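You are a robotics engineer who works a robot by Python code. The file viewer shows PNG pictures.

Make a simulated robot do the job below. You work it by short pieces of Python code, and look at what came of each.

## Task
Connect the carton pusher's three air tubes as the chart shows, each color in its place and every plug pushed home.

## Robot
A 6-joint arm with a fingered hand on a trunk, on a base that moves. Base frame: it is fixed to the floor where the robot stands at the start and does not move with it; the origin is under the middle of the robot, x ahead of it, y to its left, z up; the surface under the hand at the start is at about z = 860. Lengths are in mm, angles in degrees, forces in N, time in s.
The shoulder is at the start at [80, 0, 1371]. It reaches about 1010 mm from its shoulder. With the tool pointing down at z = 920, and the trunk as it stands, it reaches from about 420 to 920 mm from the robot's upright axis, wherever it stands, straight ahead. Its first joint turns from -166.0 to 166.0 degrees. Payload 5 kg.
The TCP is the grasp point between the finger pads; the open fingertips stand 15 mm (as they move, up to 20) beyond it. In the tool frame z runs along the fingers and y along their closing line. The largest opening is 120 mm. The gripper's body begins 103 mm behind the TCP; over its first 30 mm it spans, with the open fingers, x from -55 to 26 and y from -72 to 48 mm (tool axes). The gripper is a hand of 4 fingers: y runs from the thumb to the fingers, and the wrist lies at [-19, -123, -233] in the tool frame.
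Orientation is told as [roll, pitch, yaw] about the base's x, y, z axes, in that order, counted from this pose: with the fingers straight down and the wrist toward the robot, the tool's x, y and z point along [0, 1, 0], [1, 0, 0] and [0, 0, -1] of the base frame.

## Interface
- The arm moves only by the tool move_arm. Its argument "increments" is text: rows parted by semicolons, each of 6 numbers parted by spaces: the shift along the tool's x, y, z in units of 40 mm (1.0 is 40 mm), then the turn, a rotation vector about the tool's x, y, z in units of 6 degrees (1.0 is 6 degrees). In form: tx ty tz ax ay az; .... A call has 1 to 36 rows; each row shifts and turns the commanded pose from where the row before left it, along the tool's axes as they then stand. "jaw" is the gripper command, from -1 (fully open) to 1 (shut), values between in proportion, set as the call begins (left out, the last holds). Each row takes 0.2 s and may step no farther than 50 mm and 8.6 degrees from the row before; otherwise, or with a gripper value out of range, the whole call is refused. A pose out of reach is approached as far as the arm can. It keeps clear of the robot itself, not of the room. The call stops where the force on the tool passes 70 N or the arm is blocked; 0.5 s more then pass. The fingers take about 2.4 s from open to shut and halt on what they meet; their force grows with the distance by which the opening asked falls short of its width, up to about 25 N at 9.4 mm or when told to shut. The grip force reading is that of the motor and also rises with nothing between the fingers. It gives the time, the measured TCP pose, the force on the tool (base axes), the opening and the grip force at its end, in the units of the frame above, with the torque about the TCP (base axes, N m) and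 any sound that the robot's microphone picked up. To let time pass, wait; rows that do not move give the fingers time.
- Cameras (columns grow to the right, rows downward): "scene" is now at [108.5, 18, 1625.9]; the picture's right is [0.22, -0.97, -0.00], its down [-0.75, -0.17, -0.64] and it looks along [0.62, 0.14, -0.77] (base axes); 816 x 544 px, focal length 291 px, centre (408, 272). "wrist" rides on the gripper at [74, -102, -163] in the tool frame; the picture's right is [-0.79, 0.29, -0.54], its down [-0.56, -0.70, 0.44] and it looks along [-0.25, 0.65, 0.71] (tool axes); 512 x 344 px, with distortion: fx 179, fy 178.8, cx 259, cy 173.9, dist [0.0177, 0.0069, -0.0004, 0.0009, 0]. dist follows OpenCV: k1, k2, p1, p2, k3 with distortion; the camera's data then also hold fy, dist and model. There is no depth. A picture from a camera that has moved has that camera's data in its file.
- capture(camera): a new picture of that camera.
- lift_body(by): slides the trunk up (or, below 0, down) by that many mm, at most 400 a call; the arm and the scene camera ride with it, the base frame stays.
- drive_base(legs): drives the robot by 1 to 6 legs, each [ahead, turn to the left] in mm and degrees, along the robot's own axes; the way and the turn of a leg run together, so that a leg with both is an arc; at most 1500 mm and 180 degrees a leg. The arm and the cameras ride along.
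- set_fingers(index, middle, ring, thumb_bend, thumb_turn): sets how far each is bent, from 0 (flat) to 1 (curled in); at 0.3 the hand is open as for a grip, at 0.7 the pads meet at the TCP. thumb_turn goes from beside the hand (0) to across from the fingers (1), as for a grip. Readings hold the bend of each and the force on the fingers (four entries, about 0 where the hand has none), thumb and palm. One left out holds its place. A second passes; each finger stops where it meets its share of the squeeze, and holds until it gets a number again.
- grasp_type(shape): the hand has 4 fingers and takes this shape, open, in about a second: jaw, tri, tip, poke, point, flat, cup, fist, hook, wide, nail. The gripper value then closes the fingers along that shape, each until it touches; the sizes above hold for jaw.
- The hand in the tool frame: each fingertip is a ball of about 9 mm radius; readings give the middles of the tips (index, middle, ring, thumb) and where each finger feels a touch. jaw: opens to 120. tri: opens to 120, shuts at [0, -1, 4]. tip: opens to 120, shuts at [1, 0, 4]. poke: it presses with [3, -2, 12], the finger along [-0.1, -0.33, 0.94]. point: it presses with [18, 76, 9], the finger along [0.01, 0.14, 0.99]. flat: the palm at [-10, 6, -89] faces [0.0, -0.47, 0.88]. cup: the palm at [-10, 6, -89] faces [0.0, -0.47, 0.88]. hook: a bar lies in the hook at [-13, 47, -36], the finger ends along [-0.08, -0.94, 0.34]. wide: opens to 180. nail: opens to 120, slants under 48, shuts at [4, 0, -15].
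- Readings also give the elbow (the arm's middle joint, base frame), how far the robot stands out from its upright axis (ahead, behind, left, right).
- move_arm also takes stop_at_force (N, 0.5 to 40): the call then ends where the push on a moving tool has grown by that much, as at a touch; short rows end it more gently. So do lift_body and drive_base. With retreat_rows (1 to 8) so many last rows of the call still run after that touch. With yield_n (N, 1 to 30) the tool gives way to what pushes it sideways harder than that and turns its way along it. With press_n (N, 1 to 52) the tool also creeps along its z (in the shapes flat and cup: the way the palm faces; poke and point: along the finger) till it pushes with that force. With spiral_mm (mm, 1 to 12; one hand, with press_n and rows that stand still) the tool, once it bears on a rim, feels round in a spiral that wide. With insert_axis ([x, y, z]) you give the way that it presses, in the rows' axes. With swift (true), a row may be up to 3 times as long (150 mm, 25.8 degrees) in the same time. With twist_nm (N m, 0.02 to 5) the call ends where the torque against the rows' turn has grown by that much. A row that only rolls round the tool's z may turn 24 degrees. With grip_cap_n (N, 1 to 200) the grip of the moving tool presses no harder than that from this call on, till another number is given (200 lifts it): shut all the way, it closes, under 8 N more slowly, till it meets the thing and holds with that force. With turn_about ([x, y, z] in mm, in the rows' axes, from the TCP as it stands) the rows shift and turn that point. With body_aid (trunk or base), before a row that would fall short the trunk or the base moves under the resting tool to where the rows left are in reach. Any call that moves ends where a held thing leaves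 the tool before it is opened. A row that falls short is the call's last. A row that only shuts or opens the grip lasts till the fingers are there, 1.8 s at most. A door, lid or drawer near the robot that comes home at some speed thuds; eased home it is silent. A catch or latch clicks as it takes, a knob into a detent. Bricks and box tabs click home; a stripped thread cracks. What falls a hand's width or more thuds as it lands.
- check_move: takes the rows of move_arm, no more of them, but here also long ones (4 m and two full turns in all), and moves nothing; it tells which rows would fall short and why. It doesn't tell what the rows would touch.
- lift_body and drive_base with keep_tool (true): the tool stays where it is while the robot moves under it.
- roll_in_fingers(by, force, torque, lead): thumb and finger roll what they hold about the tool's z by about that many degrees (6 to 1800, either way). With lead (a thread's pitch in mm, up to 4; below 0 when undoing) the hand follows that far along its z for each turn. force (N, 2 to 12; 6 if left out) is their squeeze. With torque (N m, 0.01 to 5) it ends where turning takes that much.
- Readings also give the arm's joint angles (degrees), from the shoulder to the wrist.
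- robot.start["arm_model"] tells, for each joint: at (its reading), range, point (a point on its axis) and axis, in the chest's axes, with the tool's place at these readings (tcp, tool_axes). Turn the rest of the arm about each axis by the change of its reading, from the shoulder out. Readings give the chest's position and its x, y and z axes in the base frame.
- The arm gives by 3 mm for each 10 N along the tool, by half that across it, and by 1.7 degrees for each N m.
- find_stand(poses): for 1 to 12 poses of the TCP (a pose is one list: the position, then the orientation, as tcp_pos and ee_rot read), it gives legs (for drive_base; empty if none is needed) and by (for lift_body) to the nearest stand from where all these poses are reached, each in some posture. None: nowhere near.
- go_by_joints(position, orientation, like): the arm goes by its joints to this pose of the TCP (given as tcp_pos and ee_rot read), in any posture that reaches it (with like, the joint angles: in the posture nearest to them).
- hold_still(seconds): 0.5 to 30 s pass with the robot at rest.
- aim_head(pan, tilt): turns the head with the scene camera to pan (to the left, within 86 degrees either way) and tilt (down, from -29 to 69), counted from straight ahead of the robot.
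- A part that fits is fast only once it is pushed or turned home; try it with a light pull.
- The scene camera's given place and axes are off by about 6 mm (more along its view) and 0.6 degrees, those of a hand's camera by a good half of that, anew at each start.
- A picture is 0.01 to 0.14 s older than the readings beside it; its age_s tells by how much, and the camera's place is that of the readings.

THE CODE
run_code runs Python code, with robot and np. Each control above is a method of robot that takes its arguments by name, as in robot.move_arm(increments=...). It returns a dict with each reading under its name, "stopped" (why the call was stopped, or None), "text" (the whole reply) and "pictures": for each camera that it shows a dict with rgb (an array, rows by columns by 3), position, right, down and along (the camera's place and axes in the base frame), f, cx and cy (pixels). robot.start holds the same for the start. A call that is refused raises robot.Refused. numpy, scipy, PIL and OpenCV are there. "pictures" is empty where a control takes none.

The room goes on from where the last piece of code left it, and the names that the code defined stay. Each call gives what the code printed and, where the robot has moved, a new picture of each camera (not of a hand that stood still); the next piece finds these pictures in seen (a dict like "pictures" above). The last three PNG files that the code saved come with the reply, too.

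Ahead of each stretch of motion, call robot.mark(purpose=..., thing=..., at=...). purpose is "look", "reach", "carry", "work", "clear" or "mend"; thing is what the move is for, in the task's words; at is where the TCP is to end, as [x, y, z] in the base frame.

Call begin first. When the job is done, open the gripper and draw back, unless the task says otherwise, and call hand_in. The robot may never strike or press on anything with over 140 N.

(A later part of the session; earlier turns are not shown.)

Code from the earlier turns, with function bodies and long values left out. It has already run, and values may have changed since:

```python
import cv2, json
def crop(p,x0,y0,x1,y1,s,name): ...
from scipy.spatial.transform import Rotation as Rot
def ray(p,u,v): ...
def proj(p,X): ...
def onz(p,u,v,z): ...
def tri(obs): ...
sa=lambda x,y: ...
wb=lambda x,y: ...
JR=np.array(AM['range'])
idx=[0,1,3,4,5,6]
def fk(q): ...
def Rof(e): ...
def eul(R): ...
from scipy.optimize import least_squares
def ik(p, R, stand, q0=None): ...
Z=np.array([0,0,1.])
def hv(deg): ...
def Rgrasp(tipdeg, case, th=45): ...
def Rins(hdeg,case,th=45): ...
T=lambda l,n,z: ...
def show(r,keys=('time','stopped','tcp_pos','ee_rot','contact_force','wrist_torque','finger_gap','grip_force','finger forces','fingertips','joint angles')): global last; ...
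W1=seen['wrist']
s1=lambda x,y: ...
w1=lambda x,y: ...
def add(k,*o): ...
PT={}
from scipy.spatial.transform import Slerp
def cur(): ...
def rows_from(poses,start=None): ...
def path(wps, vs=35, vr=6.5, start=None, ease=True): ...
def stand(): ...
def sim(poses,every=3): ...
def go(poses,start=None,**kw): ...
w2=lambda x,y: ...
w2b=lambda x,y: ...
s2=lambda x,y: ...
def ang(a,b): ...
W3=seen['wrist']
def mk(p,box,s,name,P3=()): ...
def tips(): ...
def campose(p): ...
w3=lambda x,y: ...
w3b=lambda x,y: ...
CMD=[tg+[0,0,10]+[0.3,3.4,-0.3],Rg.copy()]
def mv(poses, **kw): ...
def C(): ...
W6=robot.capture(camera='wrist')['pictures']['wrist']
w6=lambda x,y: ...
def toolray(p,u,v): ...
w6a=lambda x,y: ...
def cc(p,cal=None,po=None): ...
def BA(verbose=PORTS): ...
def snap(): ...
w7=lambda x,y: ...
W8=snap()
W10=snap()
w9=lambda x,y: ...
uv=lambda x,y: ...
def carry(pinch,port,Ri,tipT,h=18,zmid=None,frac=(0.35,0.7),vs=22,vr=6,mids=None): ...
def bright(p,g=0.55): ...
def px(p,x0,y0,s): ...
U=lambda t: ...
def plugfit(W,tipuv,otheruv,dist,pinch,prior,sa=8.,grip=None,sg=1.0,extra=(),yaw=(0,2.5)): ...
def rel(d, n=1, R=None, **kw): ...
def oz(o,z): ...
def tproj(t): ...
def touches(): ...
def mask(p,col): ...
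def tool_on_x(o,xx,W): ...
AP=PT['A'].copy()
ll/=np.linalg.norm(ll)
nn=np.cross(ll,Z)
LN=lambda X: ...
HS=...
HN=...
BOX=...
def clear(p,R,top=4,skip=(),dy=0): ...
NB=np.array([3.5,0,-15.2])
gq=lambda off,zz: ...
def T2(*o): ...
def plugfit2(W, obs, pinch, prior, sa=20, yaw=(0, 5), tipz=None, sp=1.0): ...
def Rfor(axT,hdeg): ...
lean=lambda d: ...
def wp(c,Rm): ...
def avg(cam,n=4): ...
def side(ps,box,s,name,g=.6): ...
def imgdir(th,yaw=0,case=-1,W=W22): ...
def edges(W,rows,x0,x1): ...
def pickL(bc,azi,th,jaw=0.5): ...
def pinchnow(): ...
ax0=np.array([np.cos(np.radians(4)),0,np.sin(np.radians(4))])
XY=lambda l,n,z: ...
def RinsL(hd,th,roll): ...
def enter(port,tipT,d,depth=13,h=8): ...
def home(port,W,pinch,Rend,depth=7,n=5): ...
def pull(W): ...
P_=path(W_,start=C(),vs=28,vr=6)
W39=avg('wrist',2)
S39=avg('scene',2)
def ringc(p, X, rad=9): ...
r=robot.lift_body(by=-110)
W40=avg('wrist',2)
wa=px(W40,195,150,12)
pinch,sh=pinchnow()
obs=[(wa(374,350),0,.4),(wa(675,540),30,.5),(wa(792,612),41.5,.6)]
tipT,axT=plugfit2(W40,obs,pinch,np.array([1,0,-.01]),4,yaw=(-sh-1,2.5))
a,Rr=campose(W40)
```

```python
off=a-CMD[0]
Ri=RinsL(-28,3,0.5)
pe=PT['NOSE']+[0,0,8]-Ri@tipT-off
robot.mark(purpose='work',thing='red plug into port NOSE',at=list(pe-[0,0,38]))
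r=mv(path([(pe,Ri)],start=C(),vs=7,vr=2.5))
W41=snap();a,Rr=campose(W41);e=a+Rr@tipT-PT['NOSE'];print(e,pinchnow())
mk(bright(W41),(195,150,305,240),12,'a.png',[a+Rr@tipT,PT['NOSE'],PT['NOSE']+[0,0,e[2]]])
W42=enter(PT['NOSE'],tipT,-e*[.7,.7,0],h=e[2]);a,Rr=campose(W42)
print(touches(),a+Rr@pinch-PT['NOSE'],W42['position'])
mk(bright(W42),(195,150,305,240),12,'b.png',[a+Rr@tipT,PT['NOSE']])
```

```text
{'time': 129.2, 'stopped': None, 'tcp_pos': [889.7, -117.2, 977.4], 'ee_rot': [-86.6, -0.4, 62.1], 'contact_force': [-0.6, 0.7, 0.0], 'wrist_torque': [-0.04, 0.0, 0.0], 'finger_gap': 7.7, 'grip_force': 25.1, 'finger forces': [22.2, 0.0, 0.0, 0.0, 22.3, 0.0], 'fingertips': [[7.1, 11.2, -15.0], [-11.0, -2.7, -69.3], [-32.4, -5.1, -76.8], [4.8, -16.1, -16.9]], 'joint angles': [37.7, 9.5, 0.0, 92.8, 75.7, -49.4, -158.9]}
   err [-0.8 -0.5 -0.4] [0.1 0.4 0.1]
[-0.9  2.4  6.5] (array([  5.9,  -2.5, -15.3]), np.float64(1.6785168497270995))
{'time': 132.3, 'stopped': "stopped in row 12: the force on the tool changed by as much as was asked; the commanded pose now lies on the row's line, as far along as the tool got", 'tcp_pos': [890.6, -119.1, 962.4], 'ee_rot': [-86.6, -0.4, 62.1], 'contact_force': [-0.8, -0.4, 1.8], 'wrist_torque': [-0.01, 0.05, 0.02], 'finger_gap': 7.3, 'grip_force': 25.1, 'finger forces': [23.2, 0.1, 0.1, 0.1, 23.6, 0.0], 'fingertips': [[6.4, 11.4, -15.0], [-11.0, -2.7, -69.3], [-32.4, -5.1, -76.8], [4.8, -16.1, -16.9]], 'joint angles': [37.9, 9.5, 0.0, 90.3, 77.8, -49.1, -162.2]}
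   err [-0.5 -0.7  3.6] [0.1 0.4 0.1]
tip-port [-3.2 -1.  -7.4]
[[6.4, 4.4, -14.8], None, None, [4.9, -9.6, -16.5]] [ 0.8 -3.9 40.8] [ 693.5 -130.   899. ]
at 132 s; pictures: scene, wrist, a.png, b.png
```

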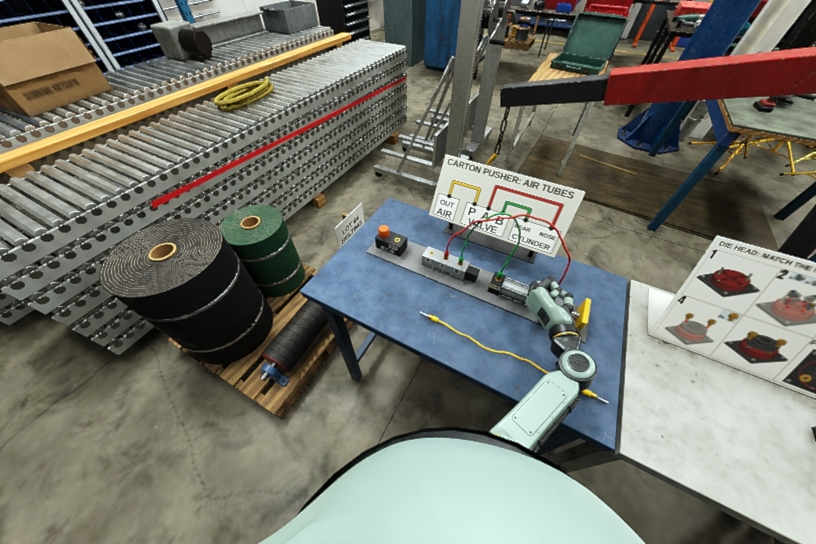

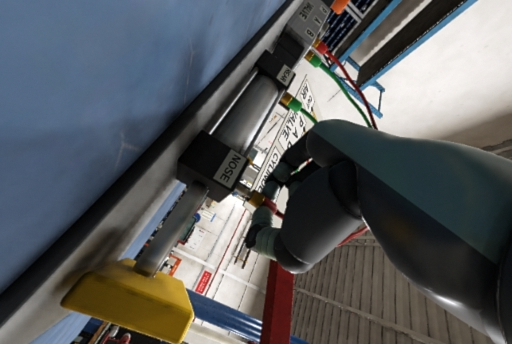

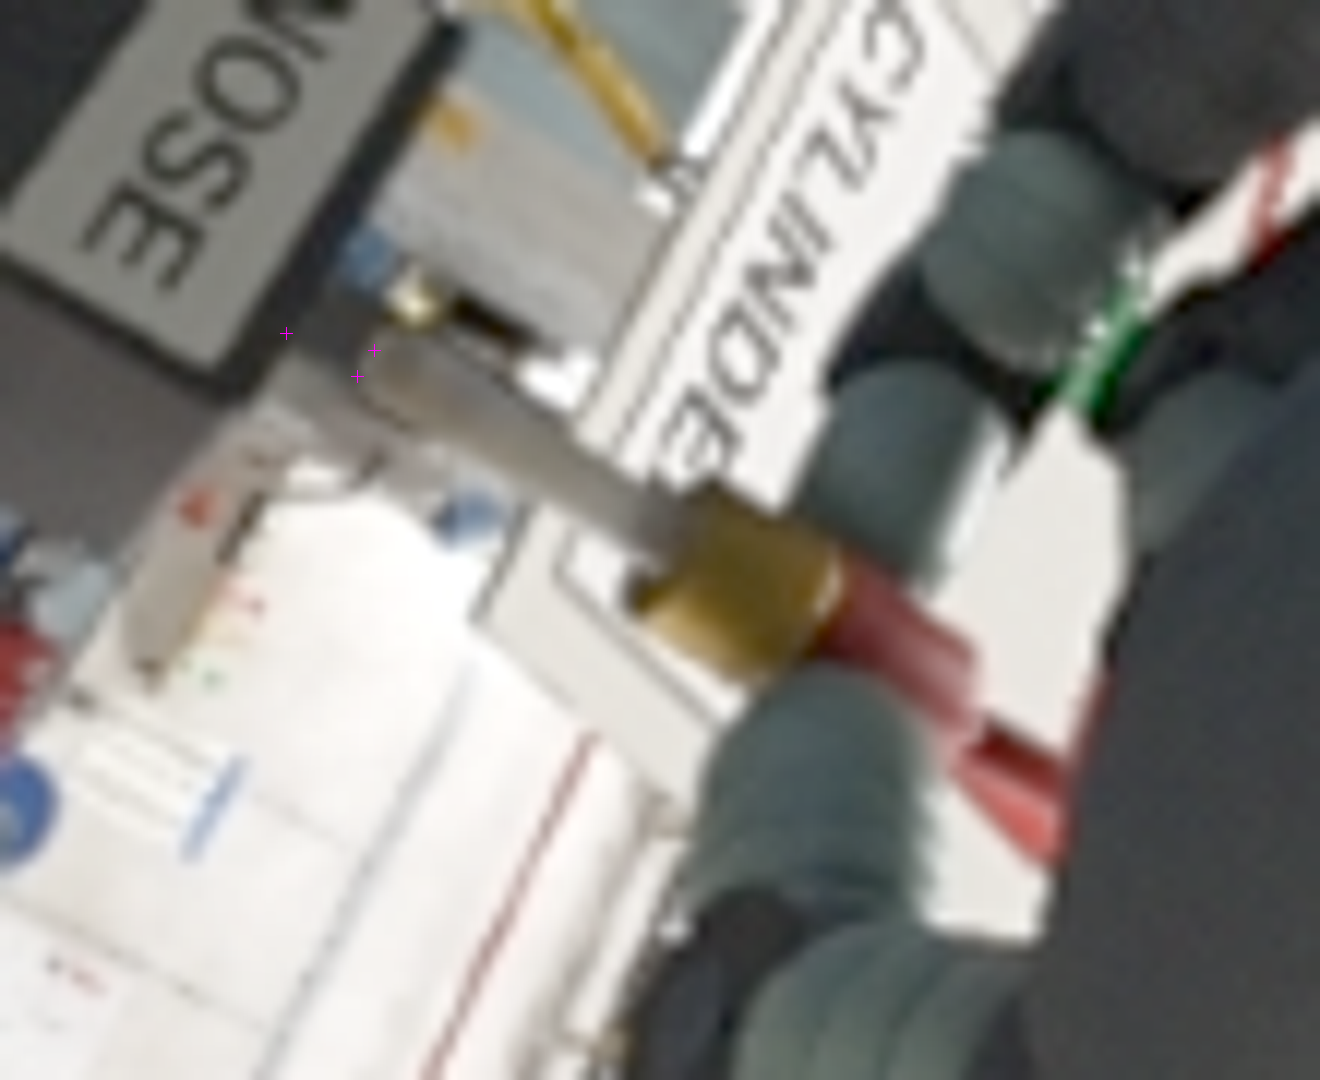

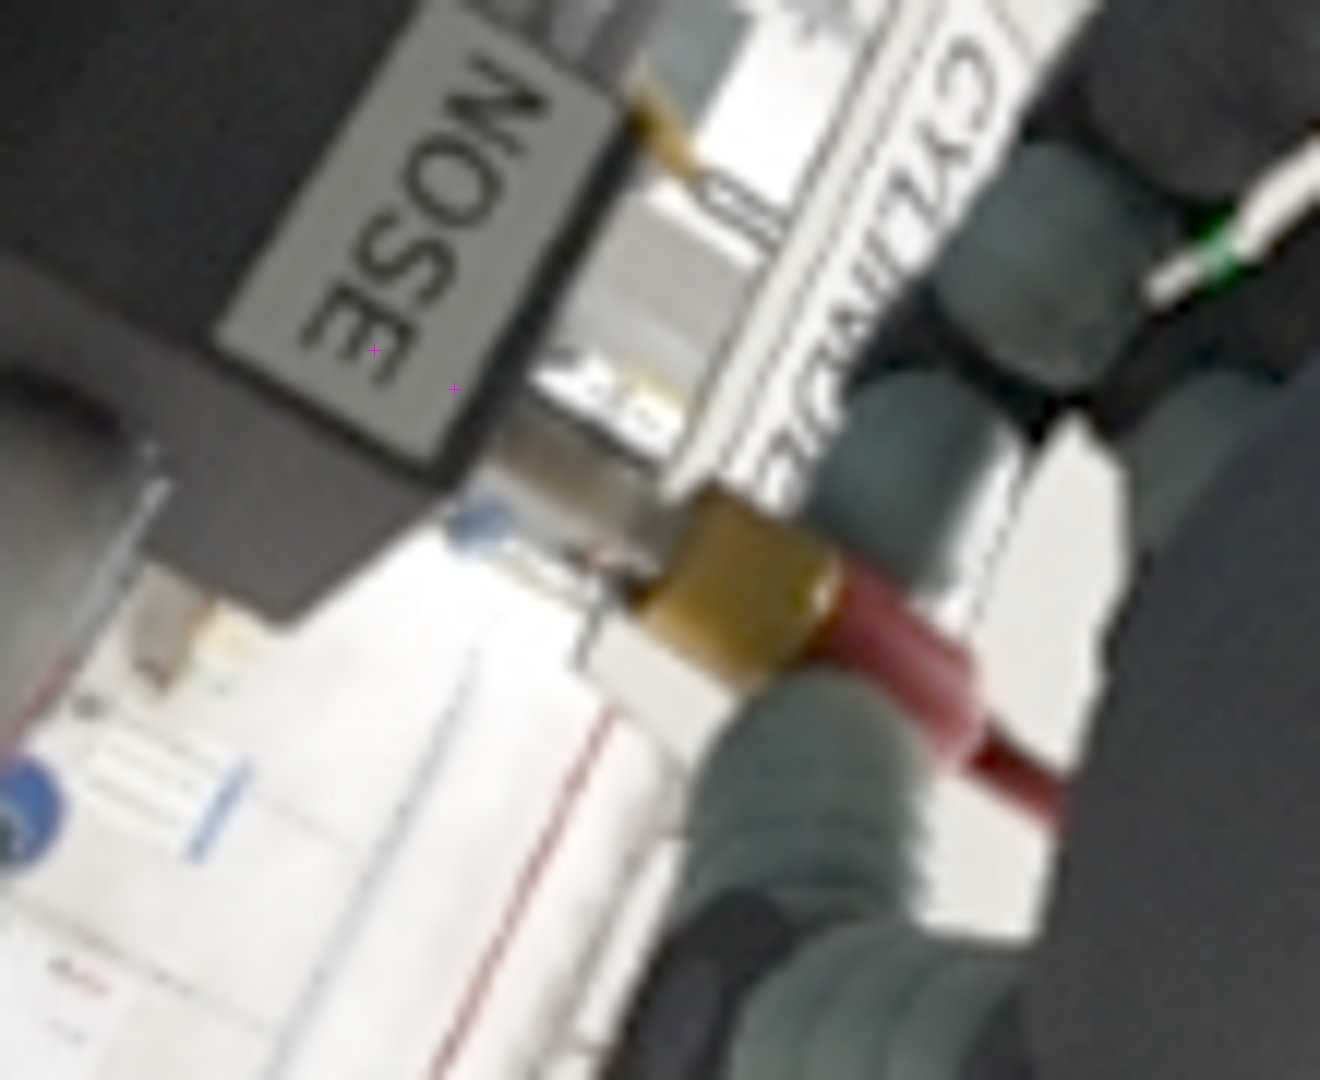

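```python
def home(port,W,pinch,Rend,depth=8,n=5,F=26,rows=9):
    a,Rr=campose(W);CMD[0],CMD[1]=a,Rr
    c0=a+Rr@pinch;SL=Slerp([0,1],Rot.from_matrix([Rr,Rend]));P_=[]
    for i in range(1,n+1):
        f=i/n;Rm=SL(f).as_matrix();c=c0+np.r_[(port[:2]-c0[:2])*min(1,1.5*f)*.8,-depth*f]
        P_.append((c-Rm@pinch,Rm))
    r=mv(P_)
    f=np.array(r['contact_force']);rad=(port-np.array(last['chest position']))*[1,1,0];rad/=np.linalg.norm(rad)
    d=f*[.45,.45,0]-rad*1.8;print('give',d)
    p,R=C()
    r=mv([(p+d*.3,R),(p+d*.6,R)]+[(p+d,R)]*rows,press_n=F,insert_axis=list(R.T@-Z))
    W=snap();a,Rr=campose(W);print('pinch-port',a+Rr@pinch-port,touches(),'cam',W['position'])
    return r,W
r,W43=home(PT['NOSE'],W42,pinch,RinsL(-28,11,0))
mk(bright(W43),(195,150,305,260),10,'a.png')
```

```text
{'time': 133.6, 'stopped': None, 'tcp_pos': [890.9, -116.5, 957.9], 'ee_rot': [-79.7, -0.1, 61.8], 'contact_force': [-0.2, -1.5, 9.8], 'wrist_torque': [0.01, 0.11, 0.03], 'finger_gap': 6.9, 'grip_force': 24.9, 'finger forces': [22.7, 0.0, 0.0, 0.0, 24.3, 0.0], 'fingertips': [[6.4, 11.4, -15.0], [-11.0, -2.7, -69.3], [-32.4, -5.1, -76.8], [4.1, -15.9, -17.1]], 'joint angles': [37.3, 10.6, 0.0, 92.6, 68.2, -51.5, -149.6]}
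   err [ 2.  -0.1  3.8] [-0.2 -0.7 -0.2]
give [-1.8 -0.   0. ]
{'time': 136.1, 'stopped': None, 'tcp_pos': [887.4, -117.9, 933.5], 'ee_rot': [-79.8, -0.6, 61.9], 'contact_force': [-1.7, 0.0, 20.8], 'wrist_torque': [0.26, 0.18, 0.02], 'finger_gap': 6.9, 'grip_force': 25.1, 'finger forces': [24.5, 0.0, 0.0, 0.0, 25.5, 0.0], 'fingertips': [[5.3, 10.4, -15.1], [-11.0, -2.7, -69.3], [-32.4, -5.1, -76.8], [-1.6, -16.1, -17.2]], 'joint angles': [37.6, 10.1, 0.0, 88.9, 71.7, -50.4, -154.5]}
   >> heard: snap
   err [  0.2  -1.5 -20.6] [ 0.2 -1.  -0.1]
pinch-port [-0.1 -2.4 13.5] [[4.7, 5.0, -15.0], None, None, [-0.6, -8.2, -17.0]] cam [ 687.3 -125.1  890. ]
at 136 s; pictures: scene, wrist, a.png
```

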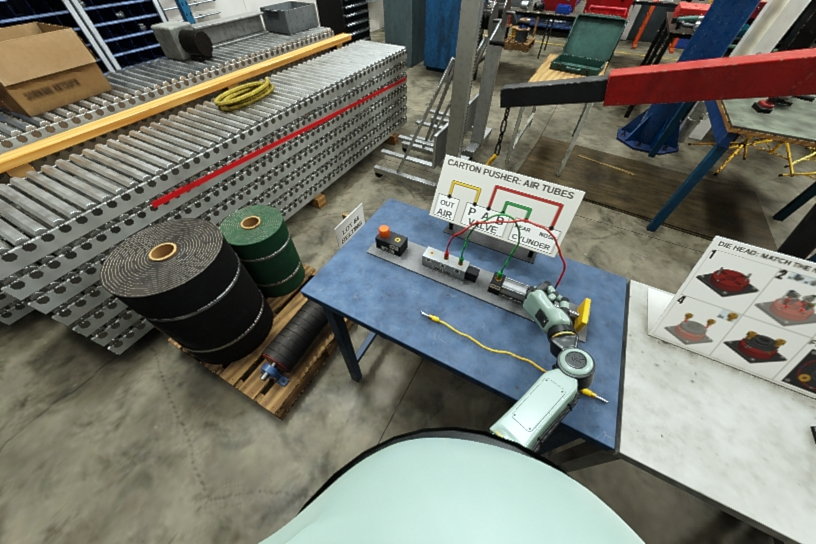

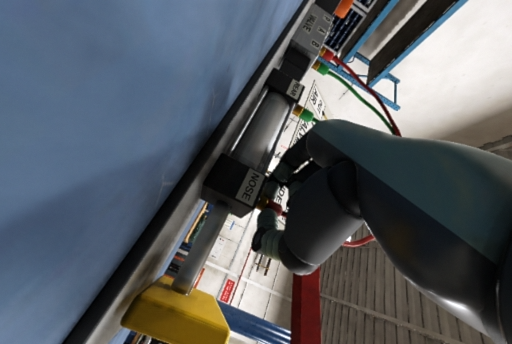

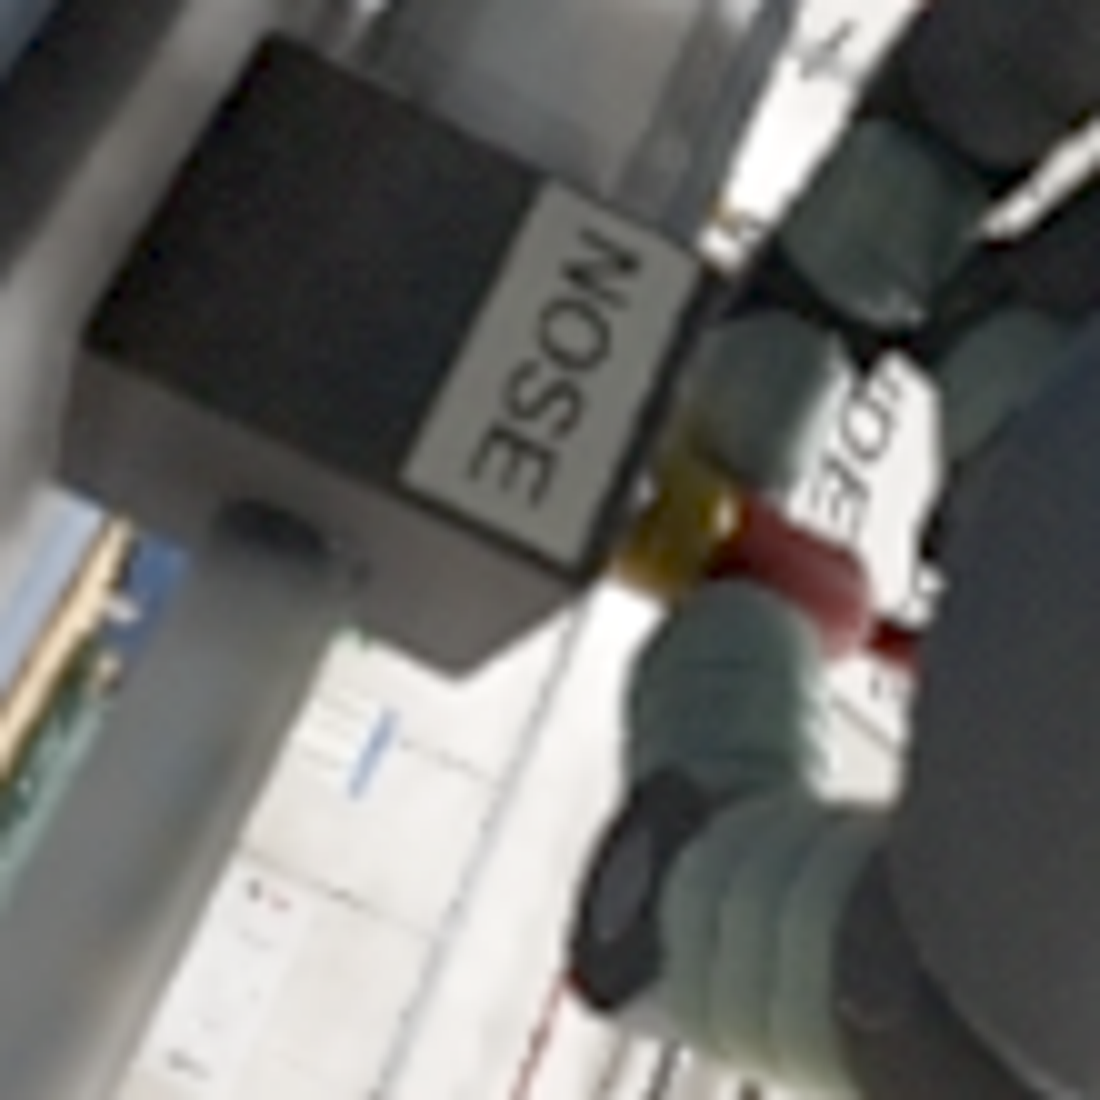

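```python
r,W44=pull(W43);a,Rr=campose(W44)
S44=avg('scene',3)
mk(S44,(405,295,475,345),16,'a.png',[PT['yL tip'],PT['yL body']])
BOX['plugNOSE']=([-333,-317],[-8,8],[919,950]);BOX['tubeA']=([-10,5],[-5,15],[950,990])
for hd in (-58,-66,-75):
    Re=RinsL(hd,10.5,0);print('P',hd,clear(PT['P']+[0,0,14]-Re@pinch,Re,dy=-8,top=6))
BOX['plugP']=([42,58],[-8,8],[919,950]);BOX['tubeP']=([44,60],[-8,8],[950,1040])
for hd in (15,25,35,50,65):
    Re=Rins(hd,-1,52);pe=PT['OUT']+[0,0,17]-Re@NB
    q2,e,P=ik(pe,Re,stand(),[-20,30,0,70,0,-50,80]);print('OUT',hd,q2[idx],round(e,1),clear(pe,Re,dy=-2,top=5))
del BOX['plugP'],BOX['tubeP']
```

```text
{'time': 137.0, 'stopped': None, 'tcp_pos': [887.9, -115.9, 935.1], 'ee_rot': [-79.0, -0.4, 61.9], 'contact_force': [1.2, 0.6, 1.5], 'wrist_torque': [0.07, -0.02, 0.0], 'finger_gap': 6.6, 'grip_force': 25.1, 'finger forces': [24.1, 0.0, 0.1, 0.1, 23.9, 0.0], 'fingertips': [[5.4, 11.9, -14.4], [-11.0, -2.7, -69.3], [-32.4, -5.1, -76.8], [0.0, -16.2, -16.7]], 'joint angles': [37.6, 10.0, 0.0, 90.2, 70.3, -51.0, -152.6]}
{'time': 137.9, 'stopped': None, 'tcp_pos': [886.7, -115.8, 935.6], 'ee_rot': [-79.2, -0.2, 61.9], 'contact_force': [-2.7, -0.7, -5.8], 'wrist_torque': [-0.03, -0.19, 0.04], 'finger_gap': 6.8, 'grip_force': 25.5, 'finger forces': [23.2, 0.0, 0.1, 0.0, 25.3, 0.0], 'fingertips': [[5.4, 11.9, -14.4], [-11.0, -2.7, -69.3], [-32.4, -5.1, -76.8], [1.1, -16.1, -16.9]], 'joint angles': [37.6, 9.9, 0.0, 90.5, 70.0, -51.1, -152.4]}
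moved [0.9 1.  1.3]
P -58 [(2.3, 'th prox', 'valve'), (4.4, 'th tip', 'valve'), (6.1, 'idx mid', 'valve'), (6.3, 'idx tip', 'valve'), (9.2, 'th prox', 'plugA'), (11.9, 'th tip', 'plugA')]
P -66 [(3.3, 'th prox', 'valve'), (4.4, 'th tip', 'valve'), (5.5, 'idx mid', 'valve'), (6.3, 'idx tip', 'valve'), (12.8, 'camera', 'table'), (13.2, 'knuckles', 'air')]
P -75 [(4.4, 'th tip', 'valve'), (4.7, 'th prox', 'valve'), (5.1, 'idx mid', 'valve'), (6.3, 'idx tip', 'valve'), (11.5, 'knuckles', 'air'), (12.8, 'camera', 'table')]
OUT 15 [-28.7  39.3  59.4 -45.9 -75.8 118.5] 0.0 [(-7.0, 'th tip', 'knob'), (-5.6, 'th prox', 'knob'), (1.8, 'ring mid', 'air'), (4.1, 'th prox', 'air'), (4.7, 'th tip', 'air')]
OUT 25 [-26.5  35.   67.3 -40.3 -70.2 106.8] 0.0 [(-0.5, 'th tip', 'knob'), (0.7, 'th prox', 'knob'), (2.8, 'ring mid', 'air'), (4.7, 'th tip', 'air'), (4.9, 'ring tip', 'air')]
OUT 35 [-23.8  31.9  72.7 -32.6 -64.7  94.5] 0.0 [(4.4, 'ring mid', 'air'), (4.7, 'th tip', 'air'), (5.4, 'ring tip', 'air'), (5.5, 'th tip', 'knob'), (7.1, 'th prox', 'air')]
OUT 50 [-18.9  29.5  76.7 -17.3 -58.   74. ] 0.0 [(4.7, 'th tip', 'air'), (7.0, 'mid mid', 'air'), (7.1, 'mid prox', 'air'), (7.6, 'idx tip', 'air'), (8.1, 'ring mid', 'air')]
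OUT 65 [-13.8  29.9  76.    1.1 -55.   51.1] 0.0 [(4.7, 'th tip', 'air'), (5.5, 'palm', 'tubeP'), (6.9, 'mid mid', 'air'), (7.6, 'idx tip', 'air'), (8.8, 'ring mid', 'air')]
at 138 s; pictures: scene, wrist, a.png
```

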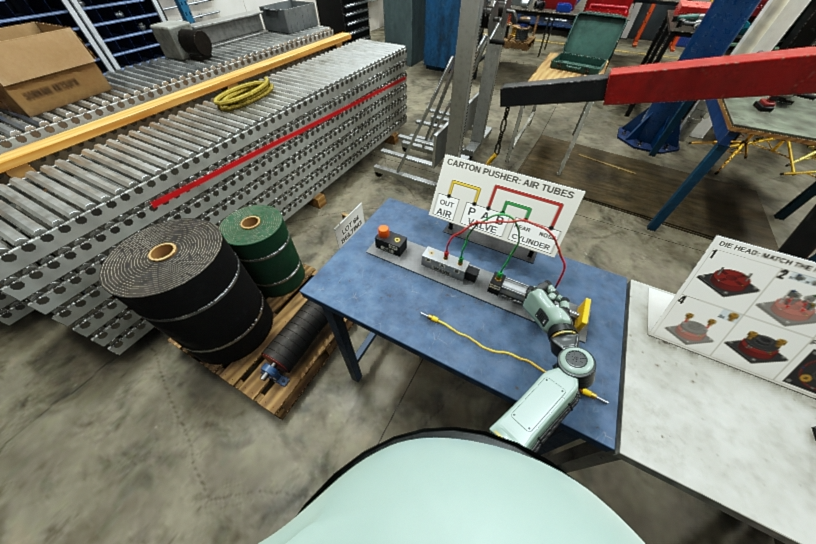

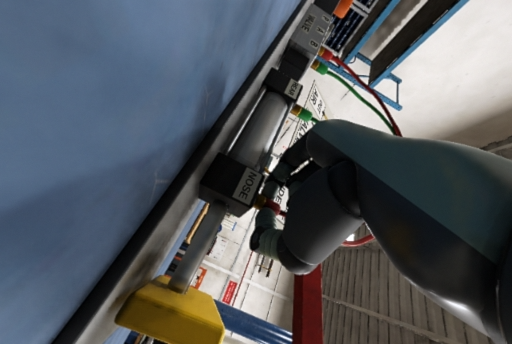

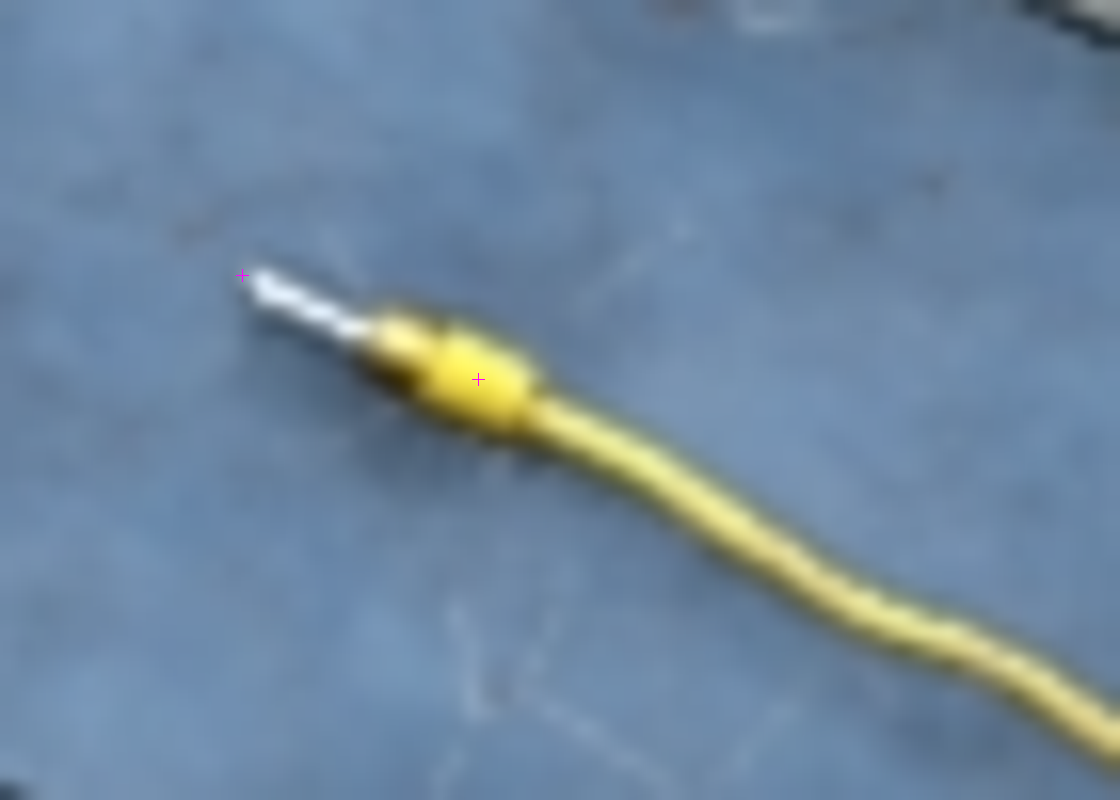

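```python
for hd in (-12,-5,2,10,20):
    Re=RinsL(hd,10.5,0);pe=PT['OUT']+[0,0,14]-Re@pinch
    q2,e,P=ik(pe,Re,stand(),[-5,25,0,70,70,-40,-150]);print('OUT L',hd,q2[idx],round(e,1),clear(pe,Re,dy=-8,top=3),clear(pe,Re,dy=1,top=1))
    Re=RinsL(hd,3,0);pe=PT['OUT']+[0,0,40]-Re@pinch
    q2,e,P=ik(pe,Re,stand(),q2);print('     ',q2[idx],round(e,1))
BOX['plugOUT']=([172,188],[-8,8],[919,950])
for hd in (-50,-40,-32,-25,-16):
    Re=Rins(hd,-1,52);pe=PT['P']+[0,0,17]-Re@NB
    q2,e,P=ik(pe,Re,stand(),[-20,30,0,70,-40,-70,120]);print('P R',hd,q2[idx],round(e,1),clear(pe,Re,dy=-6,top=5))
del BOX['plugOUT']
yb=PT['yL body'].copy();yt=PT['yL tip'];azi=np.degrees(np.arctan2(*(yt-yb)[[1,0]]));print(yb,azi)
```

```text
OUT L -12 [ -16.4   21.1   74.2   35.6  -16.8 -119.5] 0.0 [(-10.5, 'idx mid', 'knob'), (-9.8, 'mid prox', 'knob'), (-8.3, 'mid mid', 'knob')] [(-11.0, 'idx mid', 'knob')]
      [ -16.7   20.2   75.3   49.1  -12.  -137. ] 0.0
OUT L -5 [ -13.2   21.7   73.3   56.3  -24.  -140.5] 0.0 [(-9.8, 'mid prox', 'knob'), (-8.3, 'mid mid', 'knob'), (-7.1, 'idx mid', 'knob')] [(-11.0, 'idx mid', 'knob')]
      [ -13.4   20.7   74.5   69.   -20.7 -156.7] 0.0
OUT L 2 [ -10.2   23.1   71.1   67.2  -32.4 -152. ] 0.0 [(-6.7, 'mid prox', 'knob'), (-6.2, 'mid mid', 'knob'), (-3.2, 'idx mid', 'knob')] [(-7.1, 'idx mid', 'knob')]
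      [ -10.3   22.1   72.4   77.5  -30.2 -165.1] 0.0
OUT L 10 [  -7.    25.8   66.8   74.6  -42.4 -160.4] 0.0 [(-1.6, 'mid mid', 'knob'), (-1.4, 'mid prox', 'knob'), (0.7, 'idx mid', 'knob')] [(-3.0, 'idx tip', 'knob')]
      [  -7.    24.7   68.3   82.9  -41.1 -170.9] 0.0
OUT L 20 [  -3.8   30.7   58.7   80.2  -54.7 -168.5] 0.0 [(2.7, 'th prox', 'air'), (4.4, 'th tip', 'air'), (4.8, 'mid prox', 'knob')] [(1.7, 'idx tip', 'knob')]
      [  -3.8   28.9   63.    83.8  -53.6 -172. ] 7.1
P R -50 [-22.9  62.6  15.8 -42.1 -99.7 172. ] 31.4 [(4.8, 'th tip', 'valve'), (7.6, 'idx tip', 'valve'), (7.9, 'ring mid', 'valve'), (8.6, 'mid mid', 'valve'), (8.6, 'th prox', 'valve')]
P R -40 [-23.8  63.4  11.9 -45.7 -95.5 168.8] 12.5 [(4.8, 'th tip', 'valve'), (6.9, 'idx mid', 'plugA'), (7.5, 'mid prox', 'valve'), (7.6, 'idx tip', 'valve'), (8.1, 'mid mid', 'valve')]
P R -32 [-24.2  57.   24.5 -48.7 -97.1 159.3] 0.0 [(2.3, 'idx mid', 'plugA'), (4.8, 'th tip', 'valve'), (5.1, 'mid prox', 'valve'), (6.1, 'idx tip', 'plugA'), (6.6, 'idx mid', 'tubeA')]
P R -25 [-24.2  48.1  42.7 -50.7 -97.7 147.7] 0.0 [(-2.1, 'idx mid', 'plugA'), (2.1, 'idx mid', 'tubeA'), (3.7, 'mid prox', 'valve'), (3.8, 'idx prox', 'plugA'), (4.3, 'idx tip', 'plugA')]
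P R -16 [-23.9  41.1  56.1 -51.2 -94.5 136.8] 0.0 [(-7.0, 'idx mid', 'plugA'), (-4.2, 'idx mid', 'tubeA'), (-2.7, 'idx prox', 'tubeA'), (-1.6, 'idx prox', 'plugA'), (-1.3, 'mid prox', 'plugA')]
[762.2 200.7 871.3] 72.9231825485398
at 138 s; pictures: none, as the robot has not moved
```

```python
# knob silhouette from three earlier wrist views
def knobmask(p):
    h=cv2.cvtColor(p['rgb'],cv2.COLOR_RGB2HSV).astype(int);u=proj(cc(p),XY(230,0,940))
    m=(h[...,0]>4)&(h[...,0]<16)&(h[...,1]>150)&(h[...,2]>60)
    n,lab=cv2.connectedComponents(m.astype(np.uint8));return lab==lab[int(u[1]),int(u[0])]
views=[W1,W3,W6,W8,W10];MS=[knobmask(p) for p in views]
dirs=np.array([hv(t)[:2] for t in range(0,360,20)])
sup=[(np.argwhere(m)[:,::-1]@dirs.T).max(0)+.4 for m in MS]
def f(x):
    t=np.radians(np.arange(0,360,10));X=np.vstack([np.c_[x[0]+x[2]*np.cos(t),x[1]+x[2]*np.sin(t),np.full(36,z)] for z in (918.5,x[3])])
    X=AP+X[:,:1]*ll+X[:,1:2]*nn+X[:,2:]*Z
    return np.concatenate([(np.array([proj(q,P) for P in X])@dirs.T).max(0)-s for q,s in zip([cc(p) for p in views],sup)])
s=least_squares(f,[230,0,16,950]);print('knob l,n,r,top',s.x,np.std(s.fun));KN=s.x
BOX.pop('knob',None)
_clear=clear
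def knobd(p,R,dy=0):
    out=[]
    for nm,(u,v,rad) in zip(HN,HS):
        u=np.array(u,float);v=np.array(v,float)
        if nm in('idx tip','idx mid'): u=u+[0,dy,0];v=v+[0,dy,0]
        if nm=='idx prox': u=u+[0,dy,0]
        if nm=='th tip': u=u-[0,dy,0];v=v-[0,dy,0]
        if nm=='th prox': u=u-[0,dy,0]
        X=p+(u+np.linspace(0,1,9)[:,None]*(v-u))@R.T;Q=np.c_[(X-AP)@ll,(X-AP)@nn,X[:,2]]
        d=np.hypot(np.maximum(0,np.hypot(Q[:,0]-KN[0],Q[:,1]-KN[1])-KN[2]),np.maximum(0,Q[:,2]-KN[3])).min()-rad
        out.append((round(float(d),1),nm))
    return sorted(out)[:2]
for dz in (-80,-130):
  s_=np.array(stand())+[0,0,0,dz];print('trunk',dz)
  for hd in (12,20,28,35):
    Re=RinsL(hd,10.5,0);pe=PT['OUT']+[0,0,14]-Re@pinch
    q2,e,P=ik(pe,Re,s_,[-5,25,0,70,70,-40,-150])
    R2=RinsL(hd,3,0);q3,e3,_=ik(PT['OUT']+[0,0,40]-R2@pinch,R2,s_,q2)
    print(' OUT',hd,q2[idx],round(e,1),q3[6].round(),round(e3,1),'elb',P[3],knobd(pe,Re,-11),knobd(pe,Re,-3),clear(pe,Re,dy=-8,top=6)[2:])
  for hd in (-44,-36):
    Re=Rins(hd,-1,52);pe=PT['P']+[0,0,17]-Re@NB
    q2,e,P=ik(pe,Re,s_,[-20,30,0,70,-40,-70,120]);q3,e3,_=ik(pe+[0,0,50],Re,s_,q2);print(' P',hd,q2[idx],round(e,1),q3[idx],round(e3,1))
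  Rg=Rgrasp(azi,1,2);q2,e,P=ik(yb-Rg@NB+[0,0,40],Rg,s_,[10,0,0,120,20,-90,20]);print(' yL',q2[idx],round(e,1),P[3])
  Rg=Rgrasp(-128,-1,42);q2,e,P=ik(XY(-160,-165,912)-Rg@NB,Rg,s_,[10,0,0,120,-40,-90,0]);print(' yR',q2[idx],round(e,1),P[3])
```

```text
knob l,n,r,top [231.8   1.3  18.4 946.8] 0.9445883747935837
trunk -80
 OUT 12 [  -6.3   27.1   78.1   64.4  -49.4 -145.3] 0.0 -154.0 0.0 elb [496.3 180.3 945.3] [(3.4, 'mid prox'), (4.9, 'mid mid')] [(3.4, 'mid prox'), (4.9, 'mid mid')] [(5.1, 'idx mid', 'air'), (6.3, 'idx tip', 'air'), (12.8, 'camera', 'table'), (15.1, 'idx prox', 'air')]
 OUT 20 [  -3.8   30.6   72.3   71.4  -58.  -152.7] 0.0 -160.0 0.0 elb [517.5 171.7 959.2] [(9.4, 'mid prox'), (10.9, 'mid mid')] [(7.6, 'idx tip'), (9.4, 'mid prox')] [(5.1, 'idx mid', 'air'), (6.3, 'idx tip', 'air'), (10.7, 'camera', 'plate'), (12.8, 'camera', 'table')]
 OUT 28 [  -1.8   35.    64.6   76.5  -66.6 -159.4] 0.0 -166.0 0.0 elb [542.7 163.8 978.8] [(14.1, 'idx tip'), (15.4, 'mid prox')] [(10.5, 'idx tip'), (15.4, 'mid prox')] [(3.0, 'camera', 'valve'), (4.4, 'th tip', 'air'), (5.1, 'idx mid', 'air'), (6.3, 'idx tip', 'air')]
 OUT 35 [  -0.5   39.8   55.8   79.6  -73.8 -165.3] 0.0 -171.0 0.0 elb [ 568.1  157.5 1002.3] [(15.7, 'idx tip'), (20.5, 'idx mid')] [(13.2, 'idx tip'), (20.3, 'idx mid')] [(-13.4, 'wrist', 'loopG'), (-12.8, 'wrist', 'tubeB'), (-4.6, 'wrist', 'plugA'), (1.7, 'flange', 'tubeA')]
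 P -44 [ -23.6   69.5   11.9  -45.4 -104.1  167.2] 5.1 [ -23.6   68.5   22.2  -47.8 -111.7  160.1] 0.0
 P -36 [ -24.1   57.7   36.7  -50.2 -108.4  151.9] 0.0 [ -24.1   58.2   44.1  -52.6 -113.3  145.3] 0.0
 yL [  -8.5   10.2  129.   -13.6 -103.9   18.1] 0.0 [386.5 173.6 896.2]
 yR [ -14.3   20.5  105.3  -60.5 -112.5    5.1] 0.0 [451.1 200.8 922.2]
trunk -130
 OUT 12 [  -6.3   28.7   84.    59.1  -53.  -136.8] 0.0 -145.0 0.0 elb [505.9 181.3 901.6] [(3.4, 'mid prox'), (4.9, 'mid mid')] [(3.4, 'mid prox'), (4.9, 'mid mid')] [(5.1, 'idx mid', 'air'), (6.3, 'idx tip', 'air'), (12.8, 'camera', 'table'), (15.1, 'idx prox', 'air')]
 OUT 20 [  -3.8   31.9   78.4   67.3  -60.7 -144.6] 0.0 -152.0 0.0 elb [525.4 172.1 915.1] [(9.4, 'mid prox'), (10.9, 'mid mid')] [(7.6, 'idx tip'), (9.4, 'mid prox')] [(5.1, 'idx mid', 'air'), (6.3, 'idx tip', 'air'), (10.7, 'camera', 'plate'), (12.8, 'camera', 'table')]
 OUT 28 [  -1.8   36.    71.2   73.4  -68.6 -151.4] 0.0 -158.0 0.0 elb [548.2 163.9 933.6] [(14.1, 'idx tip'), (15.4, 'mid prox')] [(10.5, 'idx tip'), (15.4, 'mid prox')] [(3.0, 'camera', 'valve'), (4.4, 'th tip', 'air'), (5.1, 'idx mid', 'air'), (6.3, 'idx tip', 'air')]
 OUT 35 [  -0.5   40.4   63.2   77.4  -75.4 -157.2] 0.0 -163.0 0.0 elb [570.7 157.5 955. ] [(15.7, 'idx tip'), (20.5, 'idx mid')] [(13.2, 'idx tip'), (20.3, 'idx mid')] [(-13.4, 'wrist', 'loopG'), (-12.8, 'wrist', 'tubeB'), (-4.6, 'wrist', 'plugA'), (1.7, 'flange', 'tubeA')]
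 P -44 [ -23.6   68.5   22.2  -47.8 -111.7  160.1] 0.0 [ -23.6   72.3   22.   -49.2 -115.   157. ] 5.2
 P -36 [ -24.1   58.2   44.1  -52.6 -113.3  145.3] 0.0 [ -24.1   60.5   46.5  -55.3 -115.   140.8] 9.8
 yL [  -8.5   16.   132.2  -14.3 -112.7   15.8] 0.0 [425.8 179.  859.5]
 yR [ -14.5   23.7  109.2  -63.6 -115.    -1.9] 4.1 [470.8 206.3 882.9]
at 138 s; pictures: none, as the robot has not moved
```

```python
import inspect
S45=avg('scene',4)
mk(S45,(150,60,750,460),2,'s45.png',[PT['yL body'],PT['yL tip'],PT['yR body'],PT['yR tip'],PT['OUT'],PT['P']])
```

```text
at 138 s; pictures: s45.png
```

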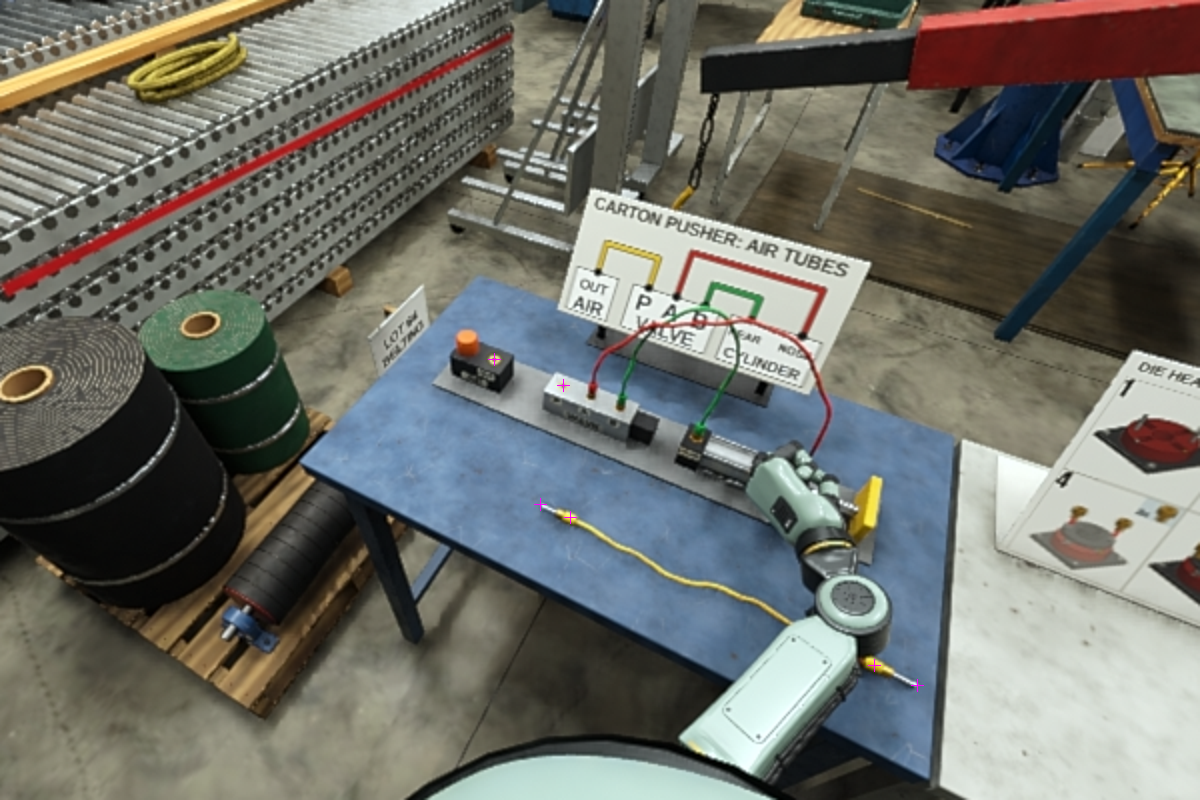

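```python
a,Rr=campose(W44)
st=stand();print(st,idx,JR[idx])
qn=np.array(last['joint angles'])
pin=np.array([5.,-2,-15.3])
axR=np.array([-np.cos(np.radians(50)),0,np.sin(np.radians(50))])
for dz in (0,-40,-60,-80):
    s2=(st[0],st[1],st[2],st[3]+dz);print('--- dz',dz)
    q=qn
    # walk there
    P0=(a+[0,0,16]-Rr[:,2]*42,Rr)
    Rg=Rgrasp(73,1,3);tg=np.r_[PT['yL body'][:2],870]-Rg@NB
    for p,R in path([(tg+[0,0,40],Rg),(tg,Rg)],start=P0): q,e,_=ik(p,R,s2,q)
    print('pick yL',q[idx],round(e,1))
    for hd,th in((20,3),(20,10.5)):
        Ri=RinsL(hd,th,0);pi=PT['OUT']+[0,0,58 if th==3 else 22]-Ri@pin
        q2,e,_=ik(pi,Ri,s2,np.array([10,10,0,80,70,-40,-155.]));print('OUT',hd,th,q2[idx],round(e,1))
    Rg=Rgrasp(-128,-1,42);tg=XY(-160,-165,870)-Rg@NB
    for q0 in ([0,10,0,80,70,-40,-155.],[0,10,0,80,0,-100,100.],[0,10,0,80,-70,-80,150.]):
        q3,e,_=ik(tg,Rg,s2,np.array(q0));print('pick yR',q3[idx],round(e,1))
    for hd in(-32,-36,-42):
        Ri=Rfor(axR,hd)
        for h in (58,22):
            pi=PT['P']+[0,0,h]-Ri@pin
            q4,e,_=ik(pi,Ri,s2,np.array([0,10,0,80,50,-100,150.]));print('P',hd,h,q4[idx],round(e,1))
```

```text
(197.7, 159.7, -0.7, 1370.0) [0, 1, 3, 4, 5, 6] [[-164.  164.]
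 [ -66.  124.]
 [   2.  147.]
 [-164.  164.]
 [-115.  115.]
 [-172.  172.]]
--- dz 0
pick yL [ -7.9   0.3 117.3 -12.1 -82.4  23. ] 0.0
OUT 20 3 [  -3.6   29.1   64.2   84.3  -54.3 -172. ] 1.4
OUT 20 10.5 [  -3.7   30.5   60.2   79.3  -55.  -166.9] 0.0
pick yR [ -14.3   14.7   92.1  124.6  102.4 -158.1] 0.0
pick yR [ -14.3   14.7   92.1  -55.4 -102.4   21.9] 0.0
pick yR [ -14.3   14.7   92.1  -55.4 -102.4   21.9] 0.0
P -32 58 [ -24.5   52.5   39.6  -51.6 -103.5  152.2] 0.0
P -32 22 [-24.5  54.4  29.6 -50.4 -98.4 158.6] 0.0
P -36 58 [ -24.4   57.6   29.3  -50.1 -103.2  158.9] 0.0
P -36 22 [-24.4  62.9  11.9 -48.5 -94.7 168.1] 2.4
P -42 58 [-24.1  66.   11.9 -46.9 -99.9 169.5] 6.6
P -42 22 [-24.1  63.4  11.9 -46.4 -96.5 171.3] 14.0
--- dz -40
pick yL [ -7.9   2.7 121.8 -12.  -89.2  21.5] 0.0
OUT 20 3 [  -3.6   29.2   70.4   80.3  -55.3 -164.8] 0.0
OUT 20 10.5 [  -3.7   30.2   67.4   74.7  -56.5 -158.7] 0.0
pick yR [ -14.3   16.    97.1  123.3  105.9 -163.5] 0.0
pick yR [ -14.3   16.    97.1  -56.7 -106.    16.5] 0.0
pick yR [ -14.3   16.    97.1  -56.7 -106.    16.5] 0.0
P -32 58 [ -24.5   52.4   46.7  -53.2 -107.7  146.5] 0.0
P -32 22 [ -24.5   52.5   40.5  -51.8 -103.9  151.6] 0.0
P -36 58 [ -24.4   56.2   39.   -51.9 -108.4  152.3] 0.0
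P -36 22 [ -24.4   57.3   30.6  -50.2 -103.8  158.1] 0.0
P -42 58 [ -24.2   66.4   17.4  -48.  -105.5  165.1] 0.0
P -42 22 [ -24.1   66.3   11.9  -46.9 -100.3  169.3] 5.8
--- dz -60
pick yL [ -7.9   4.2 123.9 -12.  -92.7  20.8] 0.0
OUT 20 3 [  -3.6   29.5   73.3   78.1  -55.9 -161. ] 0.0
OUT 20 10.5 [  -3.7   30.3   70.5   72.7  -57.4 -155. ] 0.0
pick yR [ -14.3   16.9   99.4  122.5  107.6 -166.2] 0.0
pick yR [ -14.3   16.9   99.4  -57.5 -107.6   13.8] 0.0
pick yR [ -14.3   16.9   99.4  -57.5 -107.6   13.8] 0.0
P -32 58 [ -24.5   52.7   49.3  -54.  -109.5  144. ] 0.0
P -32 22 [ -24.5   52.3   44.2  -52.5 -106.1  148.7] 0.0
P -36 58 [ -24.4   56.2   42.3  -52.8 -110.4  149.5] 0.0
P -36 22 [ -24.4   56.4   35.8  -51.1 -106.5  154.7] 0.0
P -42 58 [ -24.2   63.7   26.5  -49.6 -109.7  160.1] 0.0
P -42 22 [ -24.2   67.7   11.9  -47.2 -102.1  168.3] 2.2
--- dz -80
pick yL [ -7.9   5.9 125.8 -12.1 -96.2  20. ] 0.0
OUT 20 3 [  -3.6   29.9   76.    76.1  -56.6 -157.4] 0.0
OUT 20 10.5 [  -3.7   30.7   73.3   70.8  -58.4 -151.5] 0.0
pick yR [ -14.3   17.9  101.4  121.7  109.3 -169. ] 0.0
pick yR [ -14.3   17.9  101.4  -58.3 -109.3   11. ] 0.0
pick yR [ -14.3   17.9  101.4  -58.3 -109.3   11. ] 0.0
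P -32 58 [ -24.5   53.3   51.6  -54.8 -111.1  141.5] 0.0
P -32 22 [ -24.5   52.4   47.2  -53.3 -108.   146. ] 0.0
P -36 58 [ -24.4   56.5   45.   -53.7 -112.2  146.9] 0.0
P -36 22 [ -24.4   56.1   39.7  -52.  -108.8  151.7] 0.0
P -42 58 [ -24.2   63.    31.3  -50.8 -112.3  156.7] 0.0
P -42 22 [ -24.2   65.4   20.2  -48.4 -106.6  163.8] 0.0
at 138 s; pictures: none, as the robot has not moved
```

```python
a,Rr=campose(W44)
Rg=Rgrasp(73,1,3);bc=np.r_[PT['yL body'][:2],870.]
tg=bc-Rg@(NB+[0,-1.5,0])
pre=tg+[0,0,38]-8*hv(73)
print('rot',np.degrees(Rot.from_matrix(Rg@Rr.T).magnitude()))
SL=Slerp([0,1],Rot.from_matrix([Rr,Rg]))
p1=a+[0,0,16]-Rr[:,2]*42
p2=p1+[-35,45,25]
PA=path([(p1,Rr),(p2,SL(.15).as_matrix()),(np.array([775,90,995.]),SL(.65).as_matrix()),(pre+[0,0,60],Rg)],start=(a+[0,0,2],Rr),vs=25,vr=7)
print(len(PA))
sim(PA,3)
for i,(p,R) in enumerate(PA):
    if i<12 or i%3==0: print(i,clear(p,R,3))
```

```text
rot 108.61547070115402
20
0 [ 879.4 -113.2  944.2] [  37.8    8.8   93.3   68.8  -51.8 -150.4] 0.0 elb [356.3  96.2 973.7] wr [ 622.8 -115.6 1007.1]
3 [830.2 -72.7 977.8] [  35.2    0.3  111.6   55.2  -51.7 -126.5] 0.0 elb [310.9 134.6 963.2] wr [ 577.8  -58.8 1054.4]
6 [804.2 -19.6 989.4] [ 24.9  -4.3 124.5  28.2 -51.5 -85.9] 0.0 elb [284.7 155.3 961.2] wr [ 567.1   19.8 1098.8]
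9 [787.7  32.7 993.5] [ 13.2  -3.5 131.4   4.5 -62.2 -49.6] 0.0 elb [290.6 155.5 961.4] wr [ 574.    85.3 1139.5]
12 [775.9  85.2 995. ] [  3.4   1.  133.9  -8.4 -78.7 -23.4] 0.0 elb [323.4 155.4 963.7] wr [ 590.7  136.1 1176.3]
15 [766.7 137.6 982.8] [ -3.    5.4 132.3 -13.  -92.2  -2.3] 0.0 elb [354.5 161.8 968.5] wr [ 611.6  172.2 1193.7]
18 [760.9 184.8 955.9] [ -6.4   7.2 128.2 -11.8 -98.8  16.4] 0.0 elb [366.6 167.6 971.1] wr [ 631.4  193.8 1185.9]
19 [760.5 190.  952.6] [ -6.6   7.3 127.7 -11.4 -99.3  18.4] 0.0 elb [367.4 168.1 971.2] wr [ 633.6  195.7 1184.2]
0 [(1.9, 'th tip', 'plugNOSE'), (6.4, 'mid mid', 'plugNOSE'), (7.4, 'mid tip', 'plugNOSE')]
1 [(15.5, 'th tip', 'plugNOSE'), (18.0, 'idx tip', 'plugNOSE'), (25.6, 'th tip', 'nose')]
2 [(36.0, 'th tip', 'plugNOSE'), (38.9, 'idx tip', 'plugNOSE'), (43.5, 'th tip', 'nose')]
3 [(58.9, 'th tip', 'plugNOSE'), (64.0, 'idx tip', 'plugNOSE'), (64.6, 'th tip', 'nose')]
4 [(71.4, 'mid prox', 'loopG'), (72.9, 'mid mid', 'loopG'), (74.7, 'ring prox', 'loopG')]
5 [(72.2, 'mid prox', 'loopG'), (73.7, 'mid mid', 'loopG'), (74.5, 'ring prox', 'loopG')]
6 [(74.7, 'mid prox', 'loopG'), (75.5, 'ring prox', 'loopG'), (76.2, 'mid mid', 'loopG')]
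7 [(77.8, 'ring prox', 'loopG'), (78.6, 'mid prox', 'loopG'), (79.3, 'ring mid', 'loopG')]
8 [(81.1, 'ring prox', 'loopG'), (82.6, 'ring mid', 'loopG'), (83.6, 'mid prox', 'loopG')]
9 [(85.4, 'ring prox', 'loopG'), (86.9, 'ring mid', 'loopG'), (88.6, 'mid prox', 'loopG')]
10 [(90.4, 'ring prox', 'loopG'), (91.9, 'ring mid', 'loopG'), (93.4, 'mid prox', 'loopG')]
11 [(95.4, 'ring prox', 'loopG'), (96.9, 'ring mid', 'loopG'), (98.1, 'mid prox', 'loopG')]
12 [(100.6, 'ring prox', 'loopG'), (102.1, 'ring mid', 'loopG'), (102.7, 'mid prox', 'loopG')]
15 [(115.1, 'idx prox', 'loopG'), (116.1, 'idx mid', 'loopG'), (117.7, 'mid prox', 'loopG')]
18 [(99.1, 'th prox', 'table'), (99.6, 'th tip', 'table'), (102.5, 'idx tip', 'table')]
at 138 s; pictures: none, as the robot has not moved
```

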